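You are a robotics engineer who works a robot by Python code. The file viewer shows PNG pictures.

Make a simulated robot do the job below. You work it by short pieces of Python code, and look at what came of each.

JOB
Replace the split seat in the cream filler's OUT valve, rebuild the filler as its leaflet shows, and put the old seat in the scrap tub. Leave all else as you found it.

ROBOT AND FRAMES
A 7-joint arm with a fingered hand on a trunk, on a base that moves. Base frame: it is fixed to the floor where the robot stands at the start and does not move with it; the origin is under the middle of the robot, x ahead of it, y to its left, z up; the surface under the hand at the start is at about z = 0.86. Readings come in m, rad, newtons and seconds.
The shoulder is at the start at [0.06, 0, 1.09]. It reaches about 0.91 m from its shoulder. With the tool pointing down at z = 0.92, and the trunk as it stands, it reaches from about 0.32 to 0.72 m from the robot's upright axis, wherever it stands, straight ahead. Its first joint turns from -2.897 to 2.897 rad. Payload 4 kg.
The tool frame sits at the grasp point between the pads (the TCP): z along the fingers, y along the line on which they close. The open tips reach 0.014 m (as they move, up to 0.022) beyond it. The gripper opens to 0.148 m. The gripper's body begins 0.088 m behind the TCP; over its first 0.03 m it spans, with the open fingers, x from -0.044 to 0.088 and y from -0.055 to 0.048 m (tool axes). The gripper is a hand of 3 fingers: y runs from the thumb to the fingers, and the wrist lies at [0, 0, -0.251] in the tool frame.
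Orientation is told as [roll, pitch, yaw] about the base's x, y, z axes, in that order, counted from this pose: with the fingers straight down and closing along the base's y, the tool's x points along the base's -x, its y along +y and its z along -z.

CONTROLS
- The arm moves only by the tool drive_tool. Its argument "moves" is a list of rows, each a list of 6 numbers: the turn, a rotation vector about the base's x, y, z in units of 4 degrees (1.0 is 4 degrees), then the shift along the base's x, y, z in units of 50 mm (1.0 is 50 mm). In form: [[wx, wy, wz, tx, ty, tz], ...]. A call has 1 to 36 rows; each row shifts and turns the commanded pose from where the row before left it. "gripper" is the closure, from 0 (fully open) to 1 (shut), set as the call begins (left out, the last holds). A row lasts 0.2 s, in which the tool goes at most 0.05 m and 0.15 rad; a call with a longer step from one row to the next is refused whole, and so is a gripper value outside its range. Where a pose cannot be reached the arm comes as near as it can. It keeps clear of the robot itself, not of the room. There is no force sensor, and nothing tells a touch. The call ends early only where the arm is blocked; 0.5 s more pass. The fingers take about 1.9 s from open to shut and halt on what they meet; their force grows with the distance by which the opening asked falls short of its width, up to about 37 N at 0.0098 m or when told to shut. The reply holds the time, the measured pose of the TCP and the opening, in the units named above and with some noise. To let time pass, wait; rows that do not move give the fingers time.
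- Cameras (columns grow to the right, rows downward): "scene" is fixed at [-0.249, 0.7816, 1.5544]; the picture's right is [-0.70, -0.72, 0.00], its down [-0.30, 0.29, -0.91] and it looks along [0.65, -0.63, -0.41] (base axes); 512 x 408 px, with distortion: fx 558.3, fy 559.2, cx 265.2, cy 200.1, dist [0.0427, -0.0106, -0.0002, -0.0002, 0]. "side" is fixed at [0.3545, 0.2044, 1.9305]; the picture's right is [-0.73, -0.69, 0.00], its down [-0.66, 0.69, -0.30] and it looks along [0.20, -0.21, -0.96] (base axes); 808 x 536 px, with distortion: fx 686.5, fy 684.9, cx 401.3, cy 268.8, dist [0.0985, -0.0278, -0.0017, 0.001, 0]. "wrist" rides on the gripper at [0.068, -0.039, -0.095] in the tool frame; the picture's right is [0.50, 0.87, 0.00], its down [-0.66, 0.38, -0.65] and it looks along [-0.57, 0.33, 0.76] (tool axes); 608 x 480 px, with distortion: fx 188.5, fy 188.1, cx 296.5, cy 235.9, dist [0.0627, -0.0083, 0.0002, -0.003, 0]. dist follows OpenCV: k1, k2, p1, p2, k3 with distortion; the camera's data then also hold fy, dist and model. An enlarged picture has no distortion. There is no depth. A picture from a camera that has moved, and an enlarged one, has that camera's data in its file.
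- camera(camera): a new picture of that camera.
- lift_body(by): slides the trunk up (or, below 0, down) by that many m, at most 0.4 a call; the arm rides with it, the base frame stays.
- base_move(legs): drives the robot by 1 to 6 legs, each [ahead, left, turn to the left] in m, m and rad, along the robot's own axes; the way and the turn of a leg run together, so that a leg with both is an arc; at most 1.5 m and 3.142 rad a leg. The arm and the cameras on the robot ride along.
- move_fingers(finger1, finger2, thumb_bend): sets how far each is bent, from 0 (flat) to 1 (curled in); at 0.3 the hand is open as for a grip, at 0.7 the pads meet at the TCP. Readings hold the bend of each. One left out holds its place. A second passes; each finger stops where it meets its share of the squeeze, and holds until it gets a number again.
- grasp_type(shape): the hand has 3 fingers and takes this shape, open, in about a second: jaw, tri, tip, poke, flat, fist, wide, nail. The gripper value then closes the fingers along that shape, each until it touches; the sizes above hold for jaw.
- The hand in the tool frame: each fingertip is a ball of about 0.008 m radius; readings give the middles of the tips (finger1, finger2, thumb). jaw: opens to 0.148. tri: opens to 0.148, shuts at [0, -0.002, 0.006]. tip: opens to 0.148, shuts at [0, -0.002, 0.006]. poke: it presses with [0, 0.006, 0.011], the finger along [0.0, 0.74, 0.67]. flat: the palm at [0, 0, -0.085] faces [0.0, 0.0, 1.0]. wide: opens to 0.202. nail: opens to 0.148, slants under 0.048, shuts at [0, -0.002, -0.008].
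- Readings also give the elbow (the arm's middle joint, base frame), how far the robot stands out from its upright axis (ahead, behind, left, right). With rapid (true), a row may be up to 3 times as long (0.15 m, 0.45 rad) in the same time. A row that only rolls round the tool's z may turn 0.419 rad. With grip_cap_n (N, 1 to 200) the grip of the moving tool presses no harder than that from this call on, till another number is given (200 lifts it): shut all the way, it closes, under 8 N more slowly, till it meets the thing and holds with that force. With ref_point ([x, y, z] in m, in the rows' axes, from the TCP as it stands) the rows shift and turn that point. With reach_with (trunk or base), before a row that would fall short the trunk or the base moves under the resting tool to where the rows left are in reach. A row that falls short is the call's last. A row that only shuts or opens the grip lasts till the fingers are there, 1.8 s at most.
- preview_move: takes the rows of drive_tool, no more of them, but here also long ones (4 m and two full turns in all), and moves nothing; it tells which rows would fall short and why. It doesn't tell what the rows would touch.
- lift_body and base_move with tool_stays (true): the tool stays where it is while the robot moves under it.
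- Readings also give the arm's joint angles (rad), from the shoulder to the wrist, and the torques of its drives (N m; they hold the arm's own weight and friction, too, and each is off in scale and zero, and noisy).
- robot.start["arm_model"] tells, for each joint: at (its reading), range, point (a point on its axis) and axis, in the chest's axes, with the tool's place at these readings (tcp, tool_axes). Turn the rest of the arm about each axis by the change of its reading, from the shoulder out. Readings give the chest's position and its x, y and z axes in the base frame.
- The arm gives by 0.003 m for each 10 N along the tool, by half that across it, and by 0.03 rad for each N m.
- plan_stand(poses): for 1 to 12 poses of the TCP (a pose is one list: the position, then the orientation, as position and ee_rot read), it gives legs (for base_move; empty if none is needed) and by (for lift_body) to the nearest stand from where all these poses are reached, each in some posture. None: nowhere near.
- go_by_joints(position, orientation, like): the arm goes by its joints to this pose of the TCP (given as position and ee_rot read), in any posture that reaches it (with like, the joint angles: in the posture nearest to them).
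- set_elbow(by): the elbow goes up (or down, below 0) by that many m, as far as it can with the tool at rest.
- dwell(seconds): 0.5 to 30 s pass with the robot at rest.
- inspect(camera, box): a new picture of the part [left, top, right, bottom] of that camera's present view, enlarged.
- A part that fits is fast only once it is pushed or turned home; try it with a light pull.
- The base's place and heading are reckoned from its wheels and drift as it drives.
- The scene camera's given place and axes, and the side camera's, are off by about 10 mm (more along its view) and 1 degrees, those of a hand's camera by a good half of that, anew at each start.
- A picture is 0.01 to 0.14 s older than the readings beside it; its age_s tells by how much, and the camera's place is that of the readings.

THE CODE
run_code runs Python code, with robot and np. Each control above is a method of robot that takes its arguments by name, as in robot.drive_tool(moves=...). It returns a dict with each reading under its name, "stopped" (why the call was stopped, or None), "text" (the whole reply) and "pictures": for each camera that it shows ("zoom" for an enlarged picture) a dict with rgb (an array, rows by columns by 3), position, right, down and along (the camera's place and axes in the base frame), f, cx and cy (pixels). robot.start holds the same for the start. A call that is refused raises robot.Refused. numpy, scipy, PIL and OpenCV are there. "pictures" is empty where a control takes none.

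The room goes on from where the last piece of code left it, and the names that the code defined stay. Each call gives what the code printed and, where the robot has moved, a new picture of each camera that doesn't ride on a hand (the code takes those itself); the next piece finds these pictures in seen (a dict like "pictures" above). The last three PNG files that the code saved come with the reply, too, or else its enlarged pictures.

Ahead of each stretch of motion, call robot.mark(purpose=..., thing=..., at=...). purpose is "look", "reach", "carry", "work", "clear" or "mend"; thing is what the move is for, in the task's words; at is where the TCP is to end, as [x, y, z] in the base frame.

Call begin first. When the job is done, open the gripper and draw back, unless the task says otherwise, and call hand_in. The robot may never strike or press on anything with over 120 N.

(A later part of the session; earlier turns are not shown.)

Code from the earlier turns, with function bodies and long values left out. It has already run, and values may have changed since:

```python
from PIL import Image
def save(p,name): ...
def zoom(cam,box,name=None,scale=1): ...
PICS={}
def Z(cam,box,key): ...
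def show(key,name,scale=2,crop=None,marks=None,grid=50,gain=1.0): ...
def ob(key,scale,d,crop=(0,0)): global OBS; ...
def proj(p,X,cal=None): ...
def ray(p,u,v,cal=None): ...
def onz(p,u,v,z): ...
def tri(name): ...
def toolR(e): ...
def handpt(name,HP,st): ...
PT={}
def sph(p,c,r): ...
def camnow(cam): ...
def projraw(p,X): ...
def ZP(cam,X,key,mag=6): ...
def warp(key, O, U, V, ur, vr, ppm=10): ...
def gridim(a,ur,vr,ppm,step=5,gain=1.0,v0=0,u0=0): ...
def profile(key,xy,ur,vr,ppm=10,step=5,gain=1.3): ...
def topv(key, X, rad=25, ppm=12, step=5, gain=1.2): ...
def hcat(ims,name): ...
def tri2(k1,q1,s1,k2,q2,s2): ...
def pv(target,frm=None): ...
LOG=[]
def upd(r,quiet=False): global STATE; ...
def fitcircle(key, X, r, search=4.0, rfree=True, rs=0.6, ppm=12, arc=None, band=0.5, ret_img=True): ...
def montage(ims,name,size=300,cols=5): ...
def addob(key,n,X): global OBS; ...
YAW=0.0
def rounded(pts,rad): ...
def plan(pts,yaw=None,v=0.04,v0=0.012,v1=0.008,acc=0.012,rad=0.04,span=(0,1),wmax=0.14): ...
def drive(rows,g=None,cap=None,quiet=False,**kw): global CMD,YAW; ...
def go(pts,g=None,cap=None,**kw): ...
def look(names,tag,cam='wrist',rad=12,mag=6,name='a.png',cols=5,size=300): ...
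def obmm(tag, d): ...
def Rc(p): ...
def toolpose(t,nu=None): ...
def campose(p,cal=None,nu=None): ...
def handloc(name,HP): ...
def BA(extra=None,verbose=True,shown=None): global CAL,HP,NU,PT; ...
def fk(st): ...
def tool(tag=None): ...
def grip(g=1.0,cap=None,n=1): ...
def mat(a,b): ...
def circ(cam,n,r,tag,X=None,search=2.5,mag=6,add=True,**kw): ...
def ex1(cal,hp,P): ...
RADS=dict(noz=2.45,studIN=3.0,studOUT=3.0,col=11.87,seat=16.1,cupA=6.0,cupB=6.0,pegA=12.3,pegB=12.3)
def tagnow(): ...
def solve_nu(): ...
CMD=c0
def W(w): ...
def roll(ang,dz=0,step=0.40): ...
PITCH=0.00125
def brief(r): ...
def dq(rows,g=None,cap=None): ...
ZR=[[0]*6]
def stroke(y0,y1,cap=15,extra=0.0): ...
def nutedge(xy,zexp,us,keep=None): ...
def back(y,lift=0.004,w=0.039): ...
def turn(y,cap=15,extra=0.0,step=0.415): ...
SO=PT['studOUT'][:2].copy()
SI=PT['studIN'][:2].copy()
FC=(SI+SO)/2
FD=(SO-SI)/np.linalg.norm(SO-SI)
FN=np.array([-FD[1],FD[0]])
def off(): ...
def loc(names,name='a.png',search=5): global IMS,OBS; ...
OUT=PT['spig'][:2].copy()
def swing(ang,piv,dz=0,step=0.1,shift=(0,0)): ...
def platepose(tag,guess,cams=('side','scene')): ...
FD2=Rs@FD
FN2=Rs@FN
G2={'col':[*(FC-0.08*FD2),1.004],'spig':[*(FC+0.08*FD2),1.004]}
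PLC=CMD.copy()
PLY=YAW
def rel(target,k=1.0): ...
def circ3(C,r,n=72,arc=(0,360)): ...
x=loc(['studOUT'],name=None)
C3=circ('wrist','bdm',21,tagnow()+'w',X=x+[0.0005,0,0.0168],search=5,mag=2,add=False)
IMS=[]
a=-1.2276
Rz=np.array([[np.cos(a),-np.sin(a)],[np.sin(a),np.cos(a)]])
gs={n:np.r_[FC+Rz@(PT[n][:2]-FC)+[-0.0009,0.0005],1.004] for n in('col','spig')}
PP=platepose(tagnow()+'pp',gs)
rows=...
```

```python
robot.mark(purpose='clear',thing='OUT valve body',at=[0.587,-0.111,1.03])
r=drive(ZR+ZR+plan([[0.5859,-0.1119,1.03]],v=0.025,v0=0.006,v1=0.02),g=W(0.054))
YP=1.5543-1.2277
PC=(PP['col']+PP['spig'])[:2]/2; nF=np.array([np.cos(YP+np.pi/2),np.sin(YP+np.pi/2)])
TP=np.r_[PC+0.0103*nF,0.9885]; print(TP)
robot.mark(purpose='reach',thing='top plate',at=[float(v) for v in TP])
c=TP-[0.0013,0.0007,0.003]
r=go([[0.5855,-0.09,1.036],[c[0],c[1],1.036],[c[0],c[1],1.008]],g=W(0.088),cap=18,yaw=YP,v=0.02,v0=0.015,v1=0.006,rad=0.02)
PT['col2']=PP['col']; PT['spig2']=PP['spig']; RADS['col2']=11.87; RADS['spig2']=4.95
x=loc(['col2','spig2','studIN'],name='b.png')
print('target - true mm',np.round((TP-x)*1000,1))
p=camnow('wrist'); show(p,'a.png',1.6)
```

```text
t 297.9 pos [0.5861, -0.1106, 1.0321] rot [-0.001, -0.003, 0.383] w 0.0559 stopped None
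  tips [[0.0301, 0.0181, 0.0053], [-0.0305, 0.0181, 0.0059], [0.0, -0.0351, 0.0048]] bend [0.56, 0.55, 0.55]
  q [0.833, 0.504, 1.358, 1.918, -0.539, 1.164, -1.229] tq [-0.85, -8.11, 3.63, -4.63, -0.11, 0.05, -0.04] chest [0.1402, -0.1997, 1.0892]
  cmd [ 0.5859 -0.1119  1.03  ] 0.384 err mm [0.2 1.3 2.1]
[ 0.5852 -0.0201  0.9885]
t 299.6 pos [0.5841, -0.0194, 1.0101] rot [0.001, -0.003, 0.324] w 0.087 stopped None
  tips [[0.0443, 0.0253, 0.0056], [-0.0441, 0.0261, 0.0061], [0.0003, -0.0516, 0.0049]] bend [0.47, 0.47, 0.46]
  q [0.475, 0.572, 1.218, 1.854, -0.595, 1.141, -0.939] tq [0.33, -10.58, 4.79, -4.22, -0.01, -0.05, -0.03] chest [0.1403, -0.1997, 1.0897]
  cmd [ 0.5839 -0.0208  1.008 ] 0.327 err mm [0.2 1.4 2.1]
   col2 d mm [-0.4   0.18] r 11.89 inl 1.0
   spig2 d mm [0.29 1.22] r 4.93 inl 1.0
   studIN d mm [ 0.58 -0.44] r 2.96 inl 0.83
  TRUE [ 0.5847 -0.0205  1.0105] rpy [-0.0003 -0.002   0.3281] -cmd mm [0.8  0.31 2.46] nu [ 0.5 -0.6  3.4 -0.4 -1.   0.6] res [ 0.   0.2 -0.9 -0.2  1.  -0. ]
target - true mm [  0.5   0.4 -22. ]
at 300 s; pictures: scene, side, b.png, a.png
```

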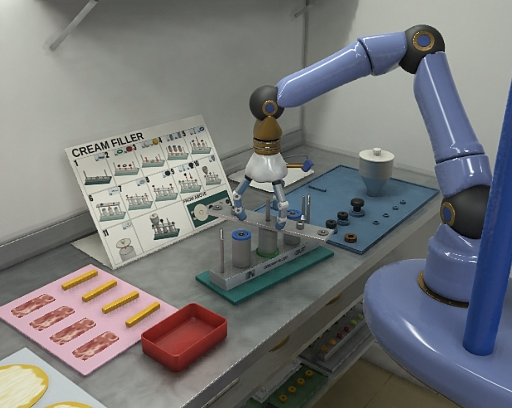

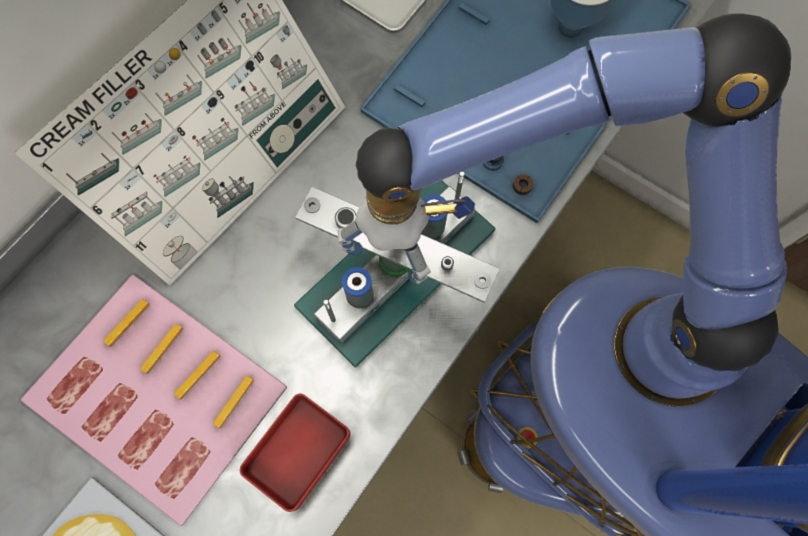

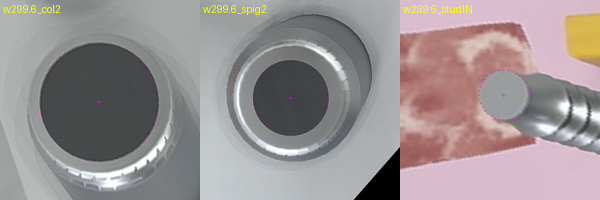

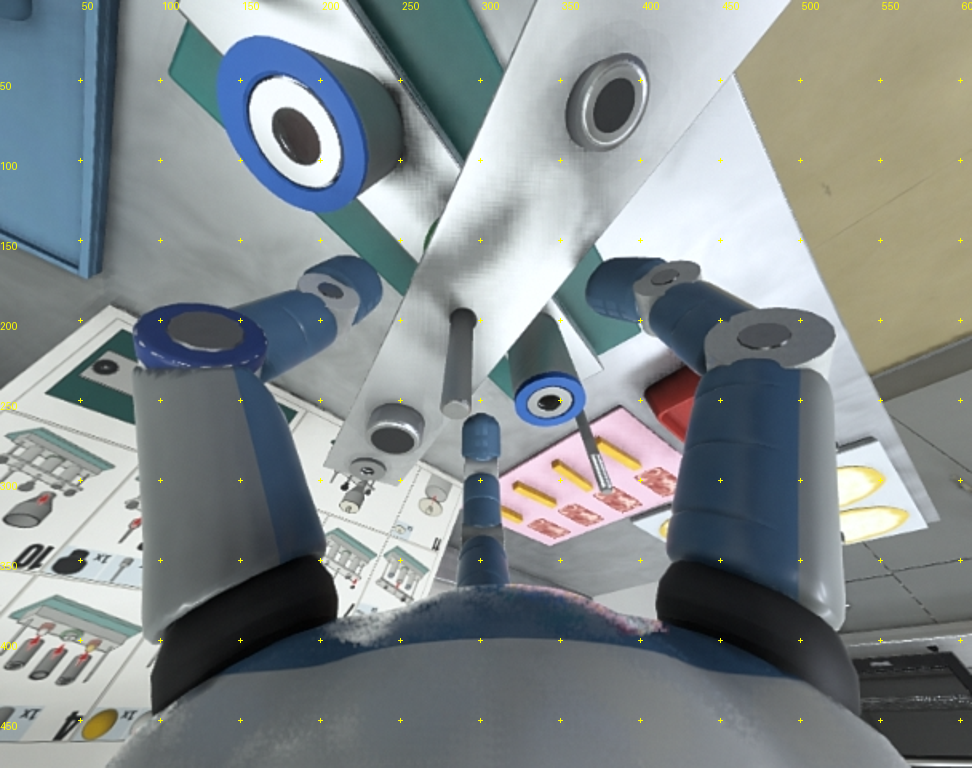

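```python
c=CMD+np.r_[np.array([0.0005,0.0004])+0.0008*nF,0]; c[2]=0.9858
r=go([[c[0],c[1],1.002],c],v=0.008,v0=0.005,v1=0.003,acc=0.003,rad=0.003)
x=loc(['col2','spig2','studIN'],name=None)
print('target - true mm',np.round((TP-x)*1000,1))
r=upd(robot.move_fingers(finger1=0.555,finger2=0.555,thumb_bend=0.56))
x=loc(['studIN'],name=None)
IMS=[]
PP2=platepose(tagnow()+'pp',PP)
ZP('wrist',[*FC,0.985],'b2',2); show('b2','a.png',1.6)
ZP('scene',[*FC,0.995],'b2s',5); show('b2s','b.png',2)
```

```text
t 300.8 pos [0.5834, -0.0204, 0.9883] rot [0.003, -0.005, 0.324] w 0.087 stopped None
  tips [[0.0443, 0.0253, 0.0056], [-0.0441, 0.0261, 0.0061], [0.0003, -0.0516, 0.0049]] bend [0.47, 0.47, 0.46]
  q [0.449, 0.599, 1.18, 1.883, -0.628, 1.089, -0.915] tq [0.42, -11.18, 4.4, -3.77, 0.02, -0.1, -0.09] chest [0.1403, -0.1998, 1.0897]
  cmd [ 0.5841 -0.0197  0.9858] 0.327 err mm [-0.7 -0.7  2.5]
   col2 d mm [-3.38 -2.47] r 11.72 inl 1.0
   spig2 d mm [-0.99 -1.51] r 4.9 inl 1.0
   studIN d mm [-2.2  -4.86] r 2.91 inl 0.91
  TRUE [ 0.5853 -0.0195  0.989 ] rpy [ 0.002  -0.0019  0.3243] -cmd mm [1.19 0.21 3.21] nu [ 0.5 -0.2  0.8  1.3  1.2  1.3] res [-0.2 -0.  -0.3  0.2  0.5  0.2]
target - true mm [-0.1 -0.7 -0.5]
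t 301.9 pos [0.584, -0.0208, 0.9887] rot [0.0, -0.005, 0.324] w 0.0594 stopped None
  tips [[0.035, 0.0232, 0.007], [-0.0349, 0.0224, 0.0066], [0.0005, -0.0427, 0.0086]] bend [0.51, 0.52, 0.54]
  q [0.447, 0.595, 1.18, 1.881, -0.628, 1.093, -0.915] tq [-0.58, -10.11, 4.64, -3.23, 0.34, -0.38, -0.07] chest [0.1402, -0.2, 1.0897]
   studIN d mm [-0.56 -3.48] r 2.91 inl 0.89
  TRUE [ 0.5851 -0.0203  0.9899] rpy [-0.002  -0.0027  0.3248] -cmd mm [ 1.02 -0.57  4.15] nu [ 0.3 -0.   0.1 -0.3  0.5  1.2] res [0.1 0.1]
   col [ 0.6643 -0.0041  1.0035] vs home mm [ 73.6 -53.5  -0.1] miss 0.03
   spig [ 0.5125 -0.0553  1.0038] vs home mm [-75.5  55.3   0.1] miss 0.06
   centre-FC mm [-0.92  0.67] lift 0.1 yaw -1.2287 tilt 0.0019
at 302 s; pictures: scene, side, a.png, b.png
```

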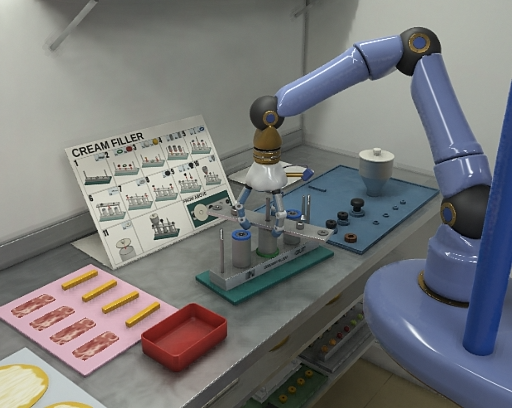

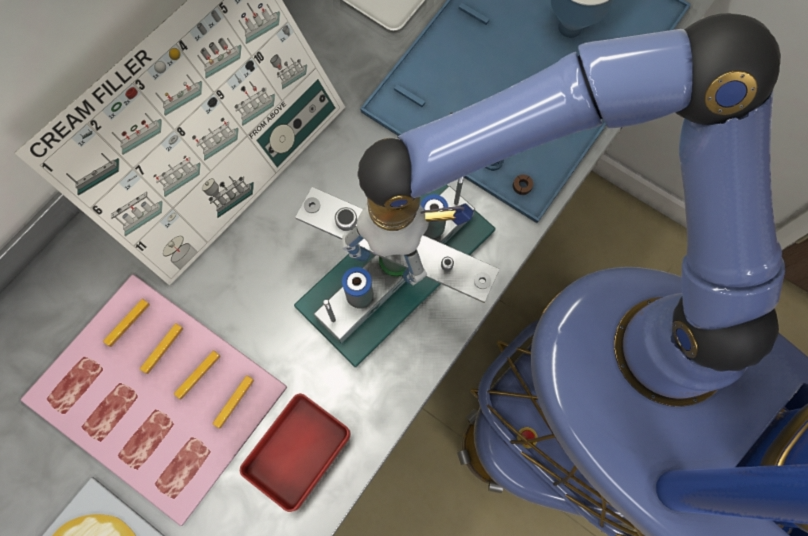

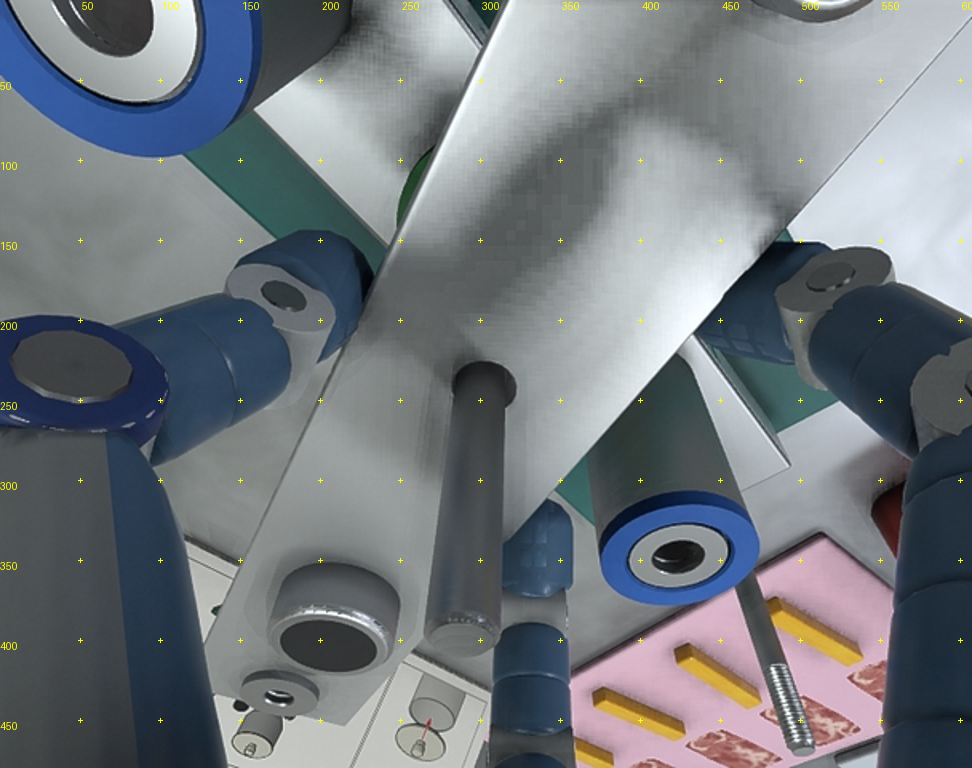

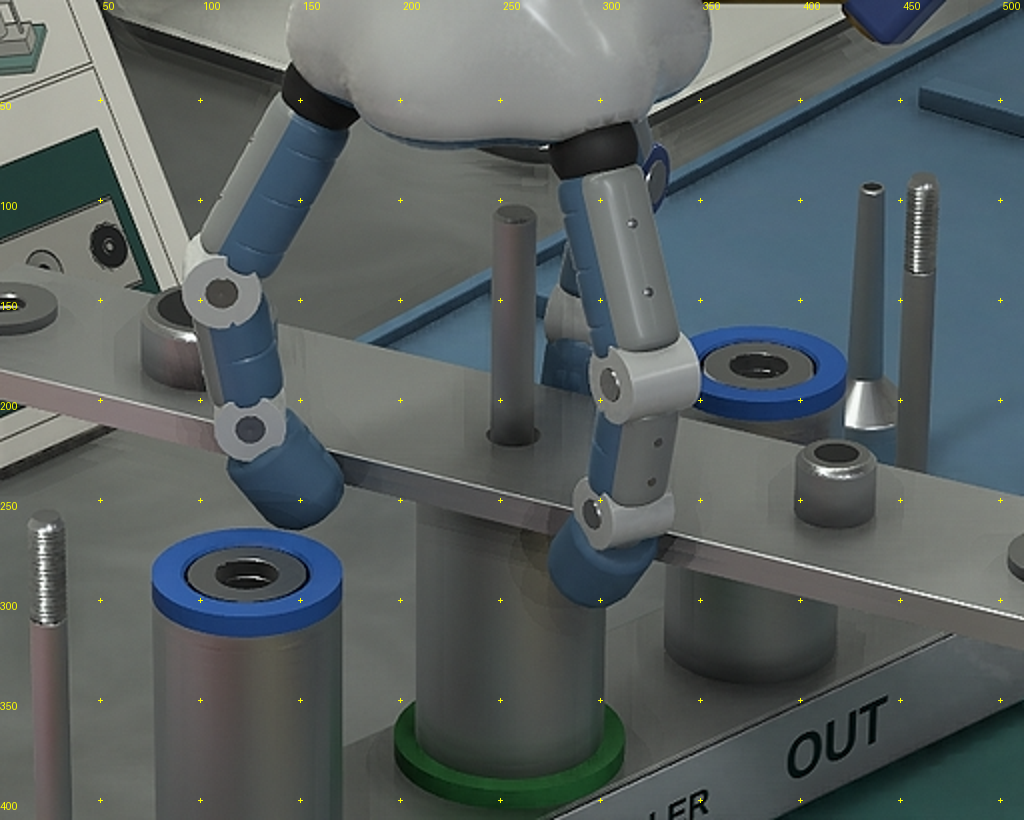

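```python
robot.mark(purpose='carry',thing='top plate',at=[0.579,-0.030,0.9885])
c0=CMD.copy()
r=go([c0+[0.0007,-0.0005,0.008],c0+[0.0007,-0.0005,0.044]],v=0.006,v0=0.002,v1=0.003,acc=0.002,rad=0.003)
IMS=[]
gs={n:PP2[n]+[0.0007,-0.0005,0.041+(-0.002 if n=='col' else 0.002)] for n in PP2}
PP3=platepose(tagnow()+'pp',gs)
montage(IMS,'a.png',250,4)
ZP('scene',[*FC,1.02],'b2s',3); show('b2s','b.png',2)
```

```text
t 304.3 pos [0.5841, -0.0187, 1.031] rot [0.002, -0.004, 0.324] w 0.0598 stopped None
  tips [[0.035, 0.0232, 0.007], [-0.0349, 0.0224, 0.0066], [0.0005, -0.0427, 0.0086]] bend [0.51, 0.52, 0.54]
  q [0.489, 0.543, 1.239, 1.81, -0.552, 1.19, -0.972] tq [-0.09, -11.08, 4.62, -5.55, -0.15, -0.05, -0.06] chest [0.1404, -0.1996, 1.0897]
  cmd [ 0.5848 -0.0202  1.0298] 0.327 err mm [-0.7  1.5  1.2]
   col [ 0.6653 -0.0026  1.0452] vs home mm [ 74.6 -52.   41.7] miss 0.04
   spig [ 0.5136 -0.0538  1.0456] vs home mm [-74.4  56.7  42. ] miss 0.04
   centre-FC mm [0.11 2.15] lift 41.9 yaw -1.228 tilt 0.0029
at 304 s; pictures: scene, side, a.png, b.png
```

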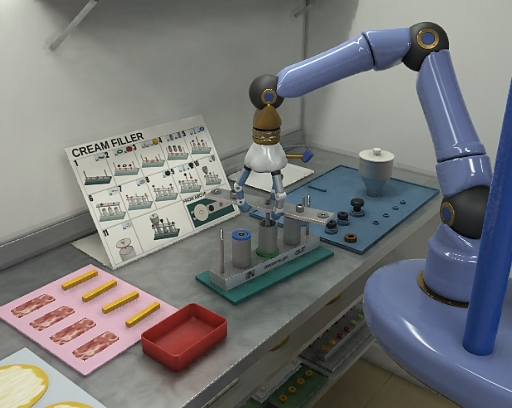

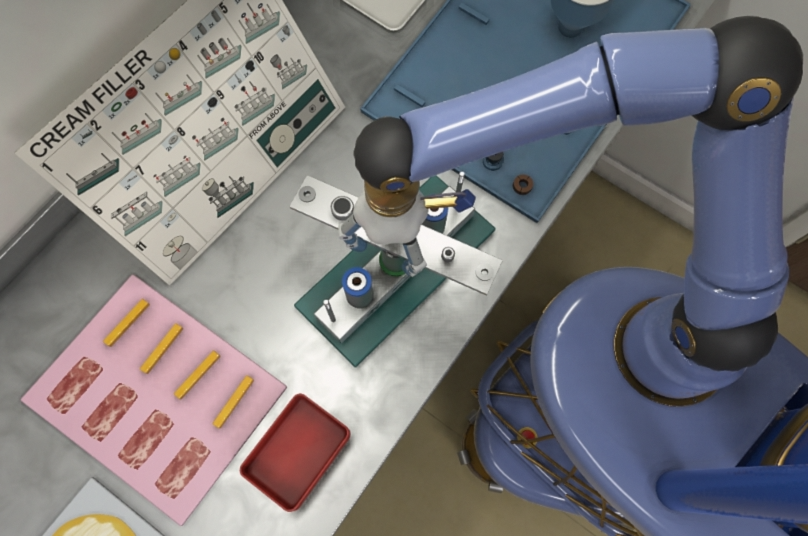

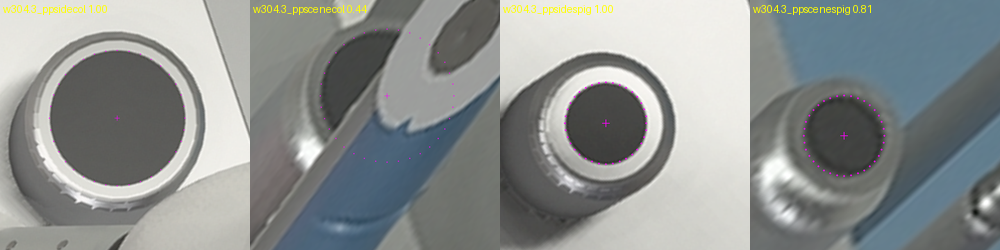

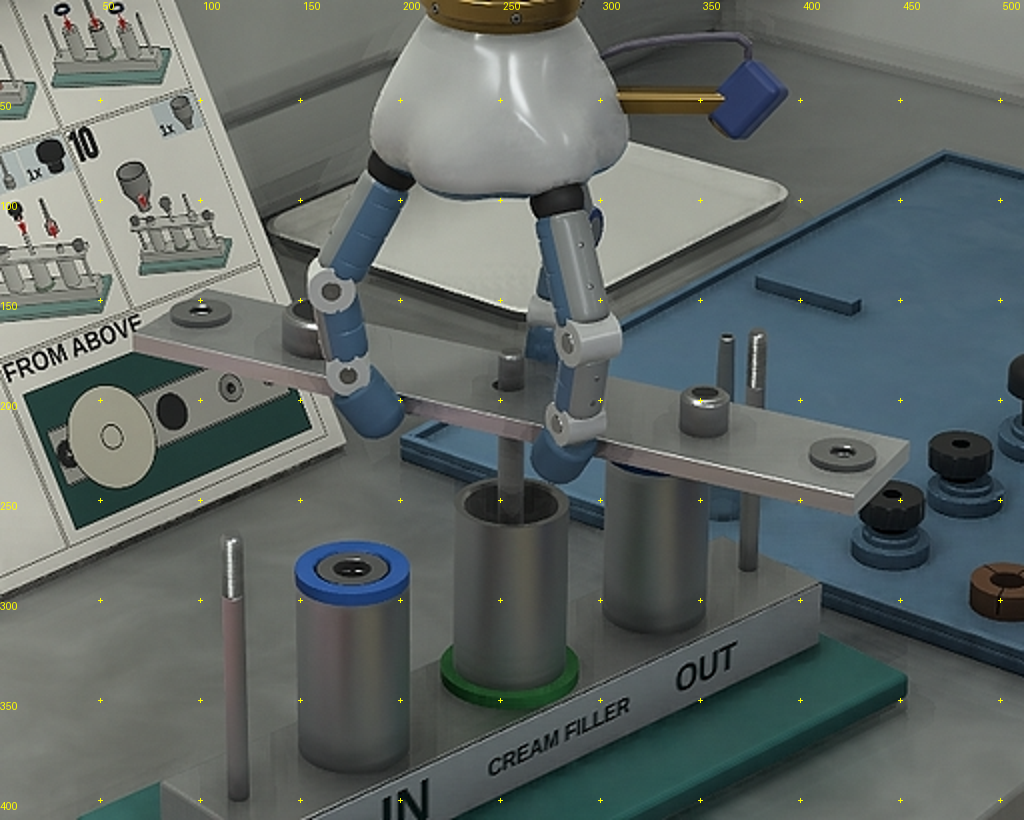

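```python
piv=CMD[:2]-np.array([-0.0033,0.0094])
r=drive(swing(1.228,piv,step=0.09,shift=(0.0,-0.0012)))
IMS=[]
gs={n:PT[n]+[0,0,0.042] for n in('col','spig')}
PP4=platepose(tagnow()+'pp',gs)
WZ=0.9887+0.042+0.003
for nm,S in(('wI',SI),('wO',SO)):
    for cam in('side','scene'):
        circ(cam,nm,13,tagnow()+cam,X=[*S[:2],WZ],search=5,add=False,rs=0.25)
montage(IMS,'a.png',300,4)
ZP('scene',[*FC,1.02],'b2s',3); show('b2s','b.png',2)
```

```text
t 307.7 pos [0.5784, -0.0299, 1.0322] rot [0.0, -0.004, 1.549] w 0.0598 stopped None
  tips [[0.035, 0.0232, 0.007], [-0.0349, 0.0224, 0.0066], [0.0005, -0.0427, 0.0086]] bend [0.51, 0.52, 0.54]
  q [0.618, 0.756, 1.515, 1.848, -0.78, 1.33, -2.016] tq [0.26, -12.06, 6.63, -4.64, -0.06, -0.2, -0.05] chest [0.1404, -0.1998, 1.089]
  cmd [ 0.5781 -0.0307  1.0298] 1.555 err mm [0.3 0.8 2.4]
   col [0.5918 0.0497 1.0437] vs home mm [ 1.1  0.3 40.2] miss 0.1
   spig [ 0.5884 -0.1102  1.0446] vs home mm [ 0.3  0.4 41. ] miss 0.05
   centre-FC mm [0.74 0.13] lift 40.6 yaw -0.0044 tilt 0.0056
w307.7_sidewI [0.5928 0.1053 1.0337] d mm [1.17 0.64] r 12.52 inl 0.42
w307.7_scenewI [0.5891 0.1075 1.0337] d mm [-2.46  2.85] r 12.76 inl 0.33
w307.7_sidewO [ 0.5874 -0.165   1.0337] d mm [0.27 0.28] r 12.59 inl 0.34
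w307.7_scenewO [ 0.5835 -0.16    1.0337] d mm [-3.59  5.31] r 12.84 inl 0.33
at 308 s; pictures: scene, side, a.png, b.png
```

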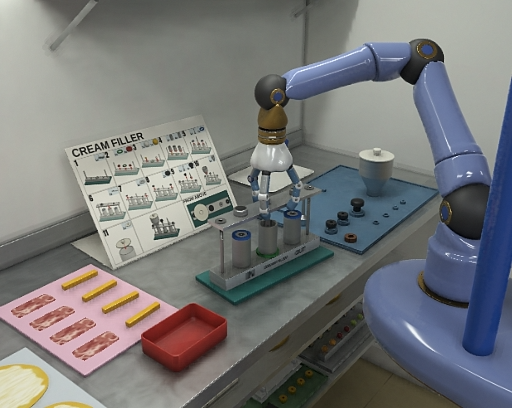

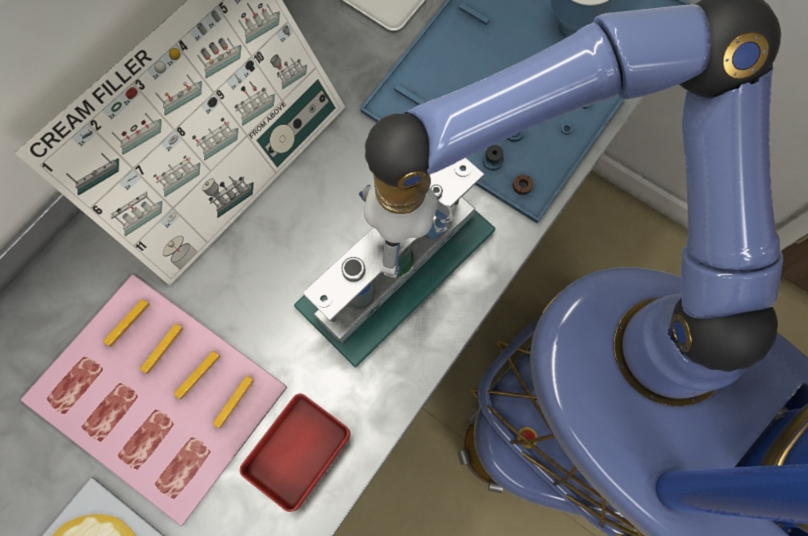

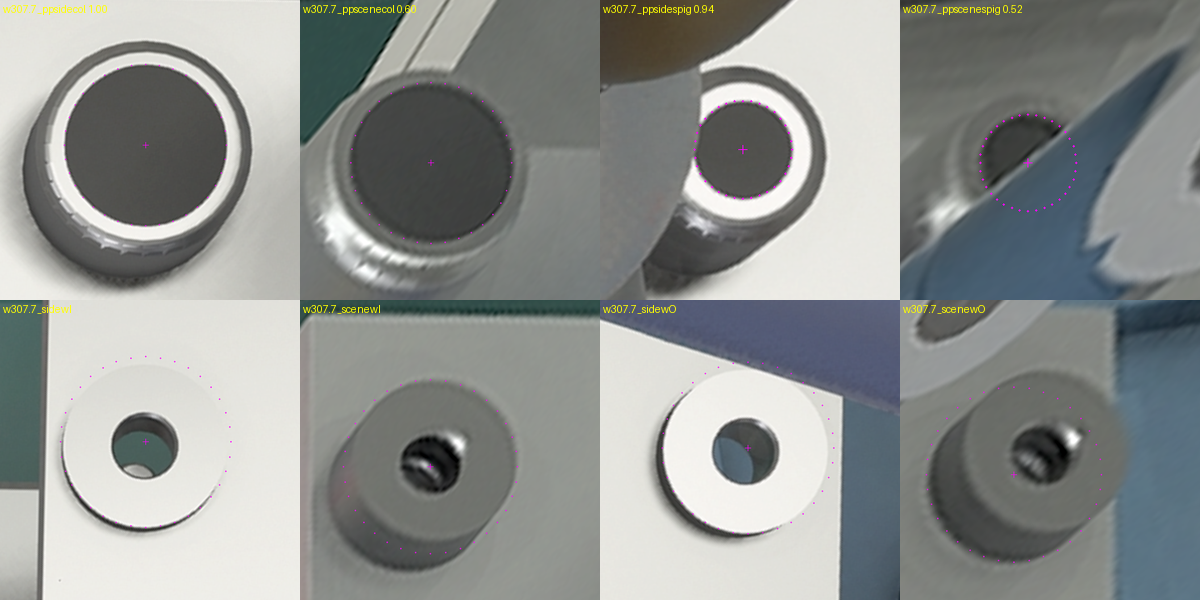

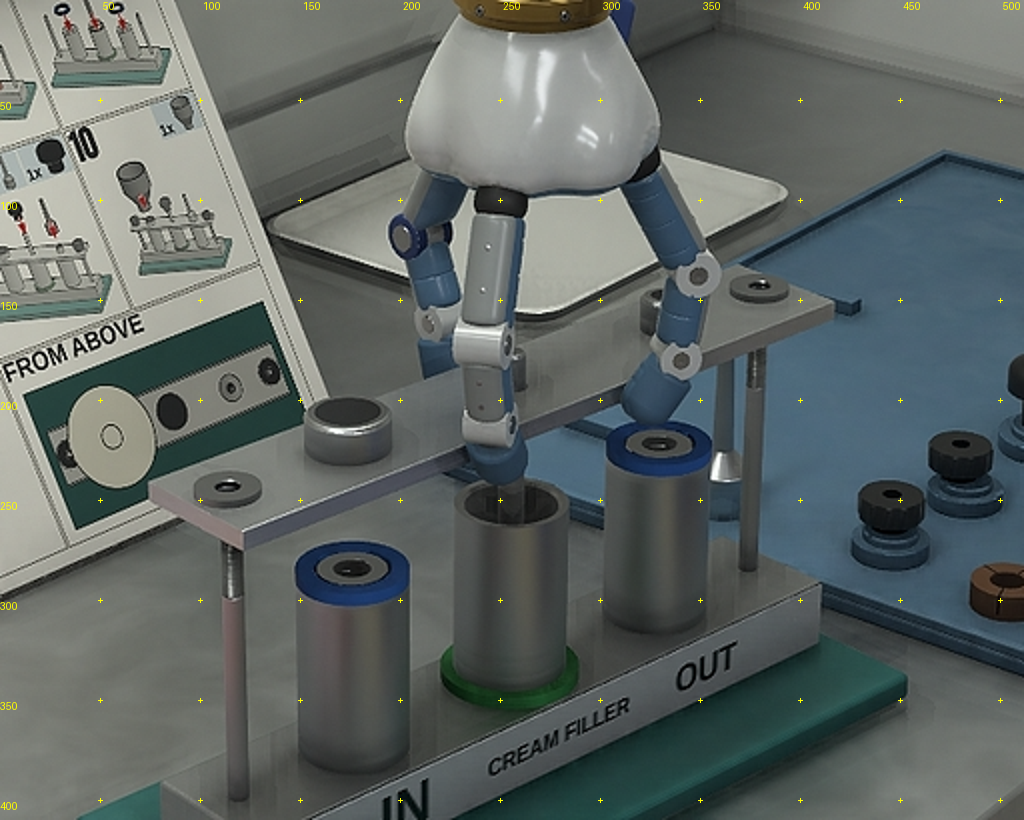

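```python
r=drive(plan([CMD+[-0.0007,-0.0003,-0.005]],yaw=YAW+0.0044,v=0.002,v0=0.002,v1=0.002,acc=0.001))
IMS=[]
gs={n:PT[n]+[0,0,0.036] for n in('col','spig')}
PP4=platepose(tagnow()+'pp',gs)
WZ=0.9887+0.0355+0.003
for nm,S in(('wI',SI),('wO',SO)):
    for cam in('side','wrist'):
        try: circ(cam,nm,4.8,tagnow()+cam,X=[*S[:2],WZ],search=3,add=False,rs=0.25,ppm=20)
        except Exception as e: print(nm,cam,e)
montage(IMS,'a.png',300,4)
```

```text
t 308.7 pos [0.5784, -0.0297, 1.0272] rot [0.003, -0.004, 1.556] w 0.0598 stopped None
  tips [[0.035, 0.0232, 0.007], [-0.0349, 0.0224, 0.0066], [0.0005, -0.0427, 0.0086]] bend [0.51, 0.52, 0.54]
  q [0.616, 0.761, 1.51, 1.857, -0.785, 1.321, -2.019] tq [0.12, -10.94, 7.05, -5.02, -0.03, -0.02, -0.11] chest [0.1405, -0.1997, 1.089]
  cmd [ 0.5774 -0.031   1.0248] 1.559 err mm [1.  1.3 2.4]
   col [0.5896 0.0496 1.0395] vs home mm [-1.1  0.1 35.9] miss 0.06
   spig [ 0.5879 -0.1103  1.04  ] vs home mm [-0.2  0.2 36.4] miss 0.05
   centre-FC mm [-0.6  -0.01] lift 36.2 yaw 0.0062 tilt 0.0037
w308.7_sidewI [0.59   0.105  1.0272] d mm [-1.55  0.38] r 4.92 inl 0.92
w308.7_wristwI [0.591  0.1054 1.0272] d mm [-0.6   0.81] r 4.91 inl 0.8
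w308.7_sidewO [ 0.5875 -0.1656  1.0272] d mm [ 0.43 -0.28] r 4.91 inl 0.98
w308.7_wristwO [ 0.5901 -0.1623  1.0272] d mm [3. 3.] r 4.55 inl 0.0
at 309 s; pictures: scene, side, a.png
```

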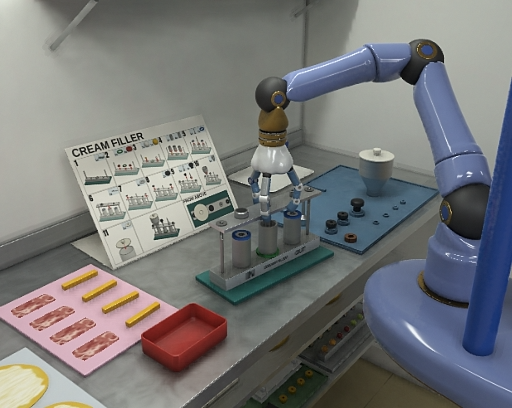

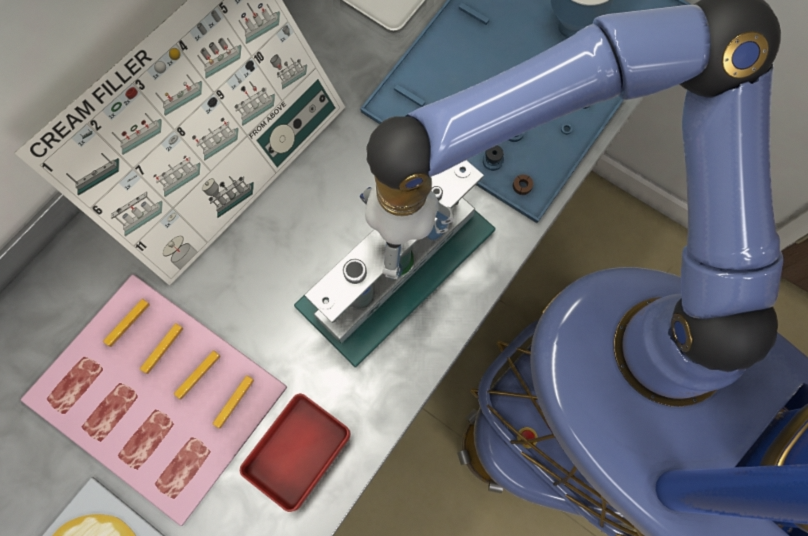

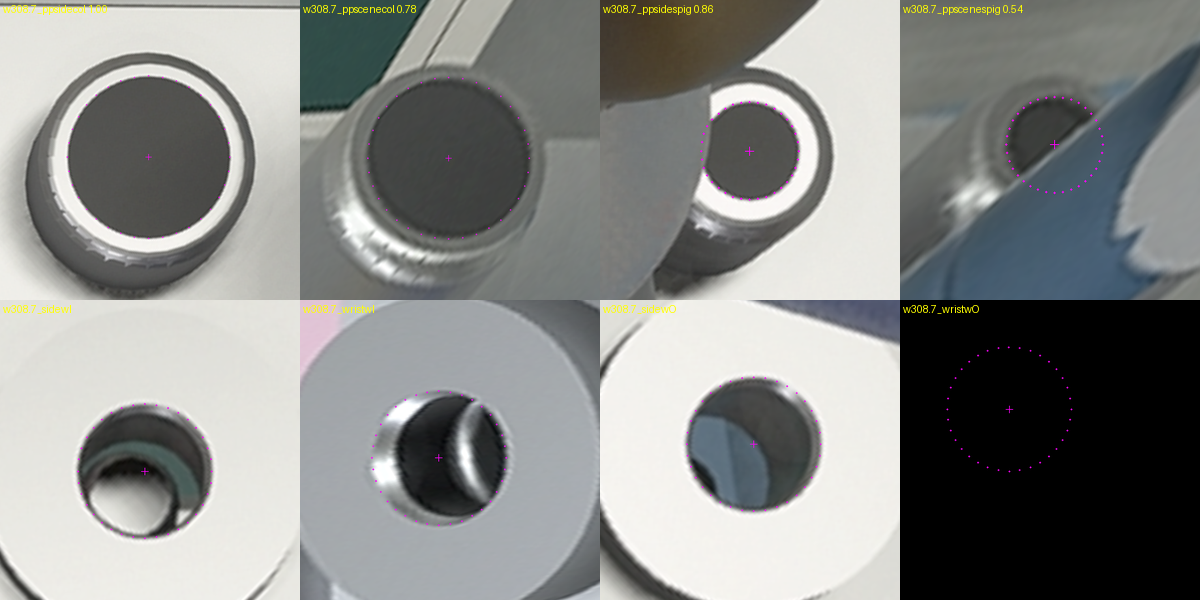

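```python
r=drive(plan([CMD+[0.0005,0,-0.002]],yaw=YAW-0.0035,v=0.002,v0=0.002,v1=0.002,acc=0.001))
def pchk(lift):
    global IMS
    IMS=[]
    gs={n:PT[n]+[0,0,lift] for n in('col','spig')}
    P=platepose(tagnow()+'pp',gs)
    L=np.mean([P[n][2] for n in P])-1.00355 if P else lift
    for nm,S in(('wI',SI),('wO',SO)):
        circ('side',nm,4.9,tagnow()+'side',X=[*S[:2],0.9887+L+0.003],search=3,add=False,rs=0.2,ppm=20)
    montage(IMS,'a.png',250,6)
    return P
PP4=pchk(0.034)
```

```text
t 309.4 pos [0.5766, -0.0309, 1.025] rot [0.003, -0.004, 1.556] w 0.0598 stopped None
  tips [[0.035, 0.0232, 0.007], [-0.0349, 0.0224, 0.0066], [0.0005, -0.0427, 0.0086]] bend [0.51, 0.52, 0.54]
  q [0.614, 0.763, 1.506, 1.859, -0.789, 1.318, -2.018] tq [-0.02, -11.48, 6.76, -4.39, -0.1, -0.13, -0.04] chest [0.1406, -0.1997, 1.089]
  cmd [ 0.5779 -0.031   1.0228] 1.555 err mm [-1.3  0.1  2.2]
   col [0.5903 0.0496 1.0382] vs home mm [-0.4  0.2 34.7] miss 0.07
   spig [ 0.5885 -0.1103  1.0388] vs home mm [ 0.5  0.2 35.1] miss 0.08
   centre-FC mm [0.08 0.02] lift 34.9 yaw 0.0059 tilt 0.0038
w309.4_sidewI [0.5906 0.1051 1.0266] d mm [-1.04  0.49] r 4.92 inl 0.92
w309.4_sidewO [ 0.5879 -0.1653  1.0266] d mm [0.84 0.03] r 4.91 inl 0.98
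at 309 s; pictures: scene, side, a.png
```

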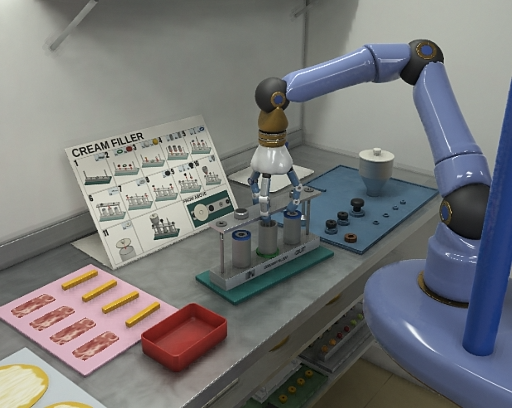

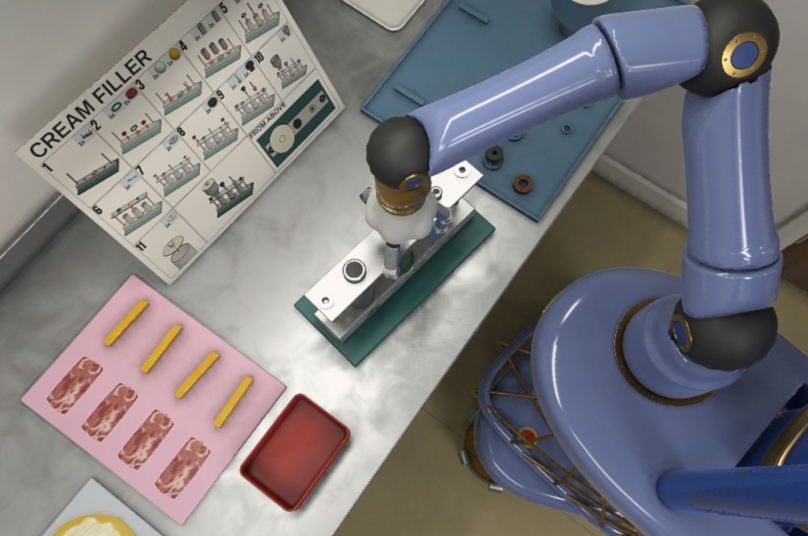

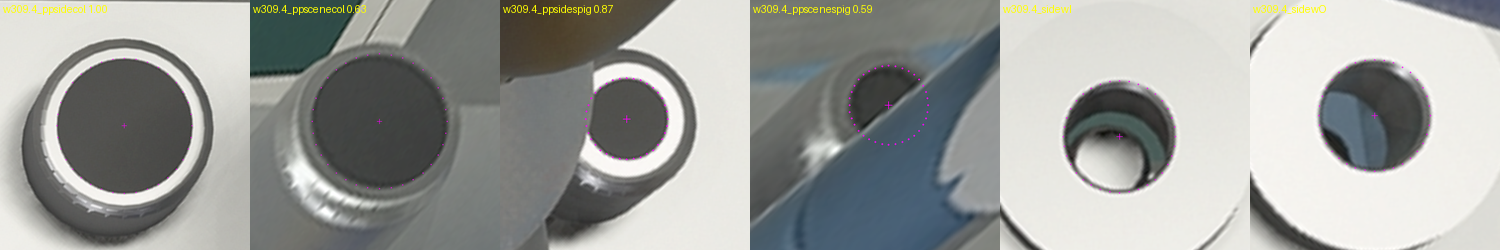

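```python
r=drive(plan([CMD+[0,-0.0002,-0.006]],yaw=YAW-0.004,v=0.002,v0=0.001,v1=0.002,acc=0.0005,span=(0,0.25)))
PP4=pchk(0.029)
```

```text
t 310.6 pos [0.5771, -0.0309, 1.0187] rot [0.003, -0.005, 1.549] w 0.0598 stopped None
  tips [[0.035, 0.0232, 0.007], [-0.0349, 0.0224, 0.0066], [0.0005, -0.0427, 0.0086]] bend [0.51, 0.52, 0.54]
  q [0.609, 0.78, 1.503, 1.869, -0.808, 1.312, -1.995] tq [-0.19, -11.71, 6.87, -4.46, -0.11, -0.15, -0.07] chest [0.1406, -0.1997, 1.0895]
  cmd [ 0.5779 -0.0312  1.0168] 1.551 err mm [-0.8  0.3  1.9]
   col [0.5908 0.0493 1.0317] vs home mm [ 0.2 -0.2 28.1] miss 0.07
w310.6_sidewI [0.5917 0.1047 1.0198] d mm [0.09 0.08] r 4.89 inl 0.82
w310.6_sidewO [ 0.5868 -0.1658  1.0198] d mm [-0.25 -0.51] r 4.91 inl 0.79
at 311 s; pictures: scene, side, a.png
```

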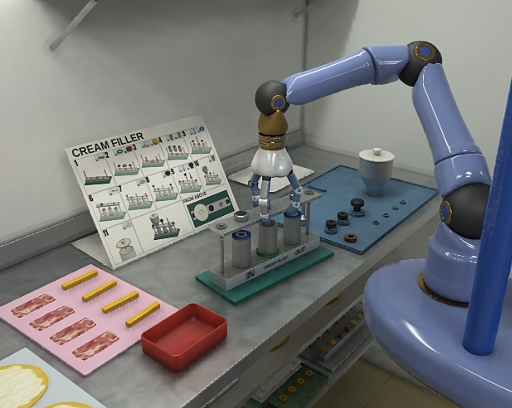

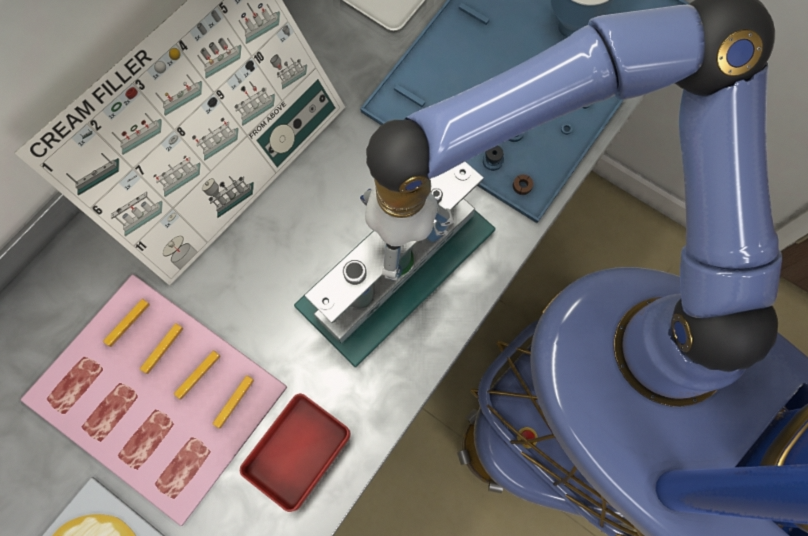

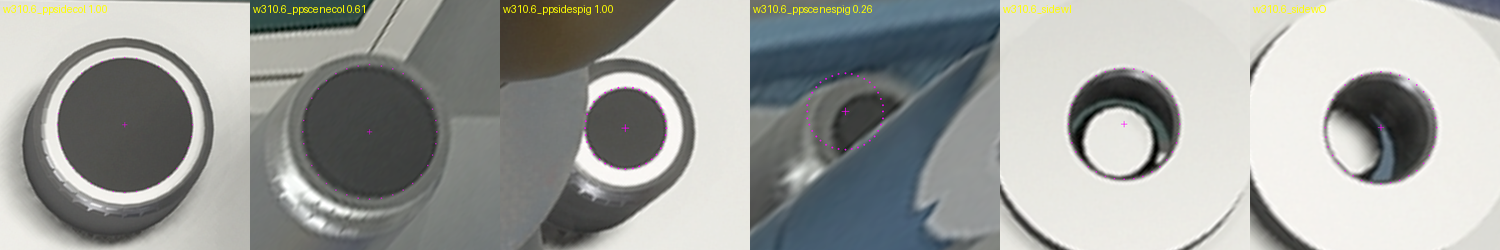

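```python
r=go([CMD+[0,0,-0.0295]],v=0.004,v0=0.002,v1=0.002,acc=0.001)
PP4=pchk(0.0005)
ZP('scene',[*FC,0.98],'b2s',3); show('b2s','b.png',2)
```

```text
t 312.7 pos [0.5782, -0.0301, 0.9904] rot [0.001, -0.005, 1.551] w 0.0596 stopped None
  tips [[0.035, 0.0232, 0.007], [-0.0349, 0.0224, 0.0066], [0.0005, -0.0427, 0.0086]] bend [0.51, 0.52, 0.54]
  q [0.588, 0.806, 1.449, 1.911, -0.852, 1.248, -1.969] tq [0.23, -11.66, 6.22, -3.28, 0.07, 0.06, -0.04] chest [0.1403, -0.1998, 1.0895]
  cmd [ 0.5779 -0.0312  0.9873] 1.551 err mm [0.3 1.1 3.1]
   col [0.5911 0.0495 1.0038] vs home mm [0.4 0.  0.3] miss 0.06
   spig [ 0.588  -0.1105  1.0038] vs home mm [-0.1  0.1  0.2] miss 0.04
   centre-FC mm [ 0.19 -0.14] lift 0.3 yaw -0.0023 tilt -0.0
w312.7_sidewI [0.5919 0.1047 0.992 ] d mm [0.34 0.1 ] r 4.86 inl 0.62
w312.7_sidewO [ 0.5871 -0.1655  0.992 ] d mm [ 0.06 -0.22] r 4.85 inl 0.57
at 313 s; pictures: scene, side, a.png, b.png
```

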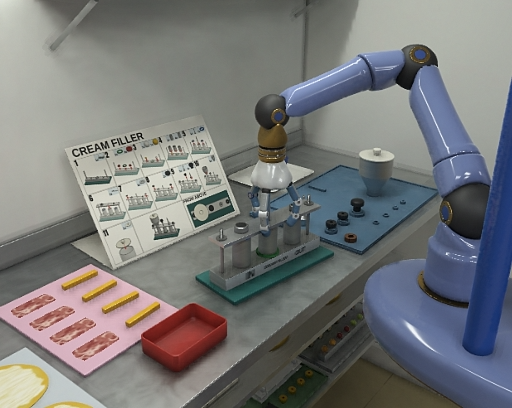

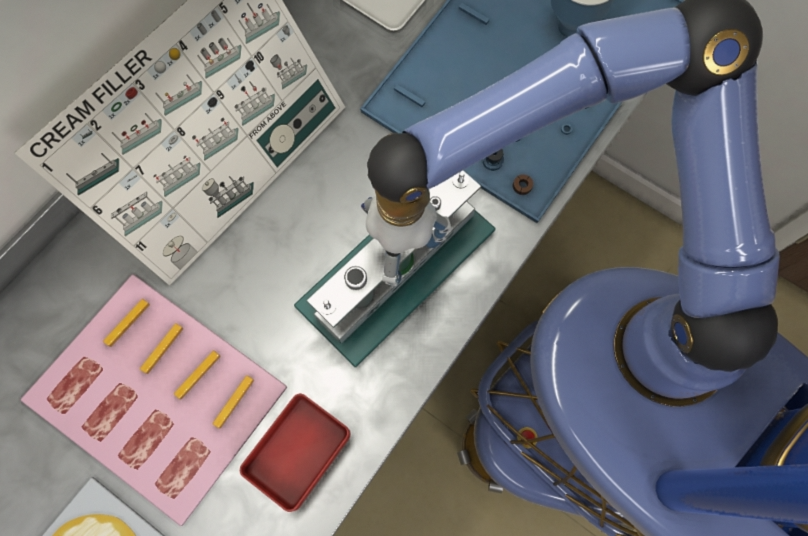

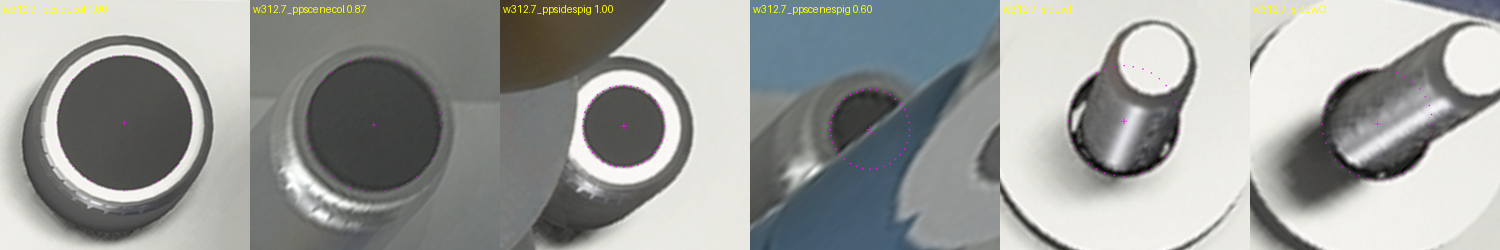

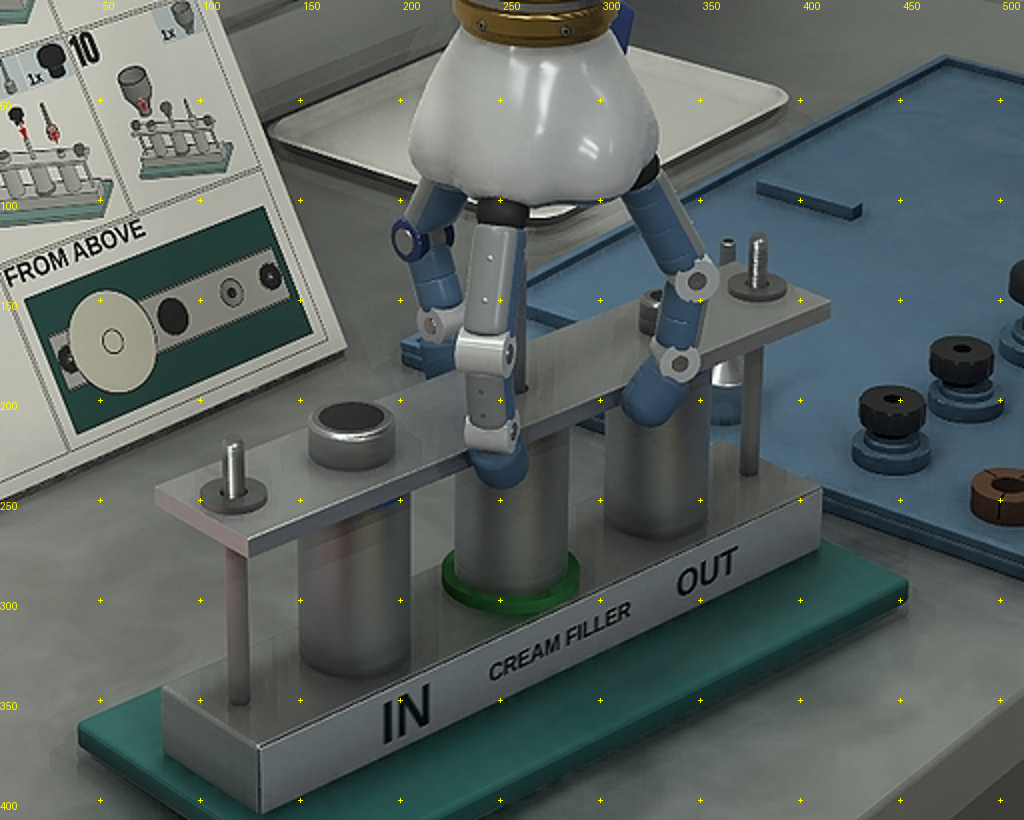

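```python
IMS=[]; NP={}
for nm,X in(('nA',[0.602,-0.277,0.8973]),('nB',[0.6145,-0.340,0.8973])):
    rs=[]
    for cam in('side','scene'):
        tg=tagnow()+cam
        C=circ(cam,nm,4.5,tg,X=X,search=5,add=False,rs=0.3,ppm=16); rs.append(ray(tg+nm,*proj(tg+nm,C)))
    A=sum(np.eye(3)-np.outer(d,d) for t,d in rs); b=sum((np.eye(3)-np.outer(d,d))@t for t,d in rs); NP[nm]=np.linalg.solve(A,b); print(nm,NP[nm])
montage(IMS,'a.png',250,6)
for s in LOG:
    if 60<s['time_s']<186 and s['position'][2]<0.93: print(s['time_s'],s['position'],s['ee_rot'],s['gripper_width'],s.get('cmd'))
print(PITCH)
```

```text
w312.7_sidenA [ 0.6039 -0.2784  0.8973] d mm [ 1.88 -1.44] r 4.34 inl 0.6
w312.7_scenenA [ 0.6032 -0.2777  0.8973] d mm [ 1.16 -0.73] r 4.14 inl 0.83
nA [ 0.604  -0.2788  0.8966]
w312.7_sidenB [ 0.6178 -0.3373  0.8973] d mm [3.34 2.71] r 4.28 inl 0.37
w312.7_scenenB [ 0.615  -0.3404  0.8973] d mm [ 0.51 -0.36] r 4.21 inl 0.78
nB [ 0.6165 -0.339   0.897 ]
117.3 [0.6015, -0.2766, 0.8971] [-0.001, -0.006, 0.198] 0.0257 [ 0.6021 -0.277   0.8958]
118.5 [0.6014, -0.2769, 0.8967] [-0.001, -0.006, 0.198] 0.0425 [ 0.6021 -0.277   0.8958]
174.1 [0.6115, -0.342, 0.9018] [0.003, -0.002, 0.646] 0.023 [ 0.6119 -0.3414  0.8993]
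175.3 [0.6116, -0.3419, 0.9022] [0.003, -0.002, 0.646] 0.0418 [ 0.6119 -0.3414  0.8993]
0.00125
at 313 s; pictures: a.png
```

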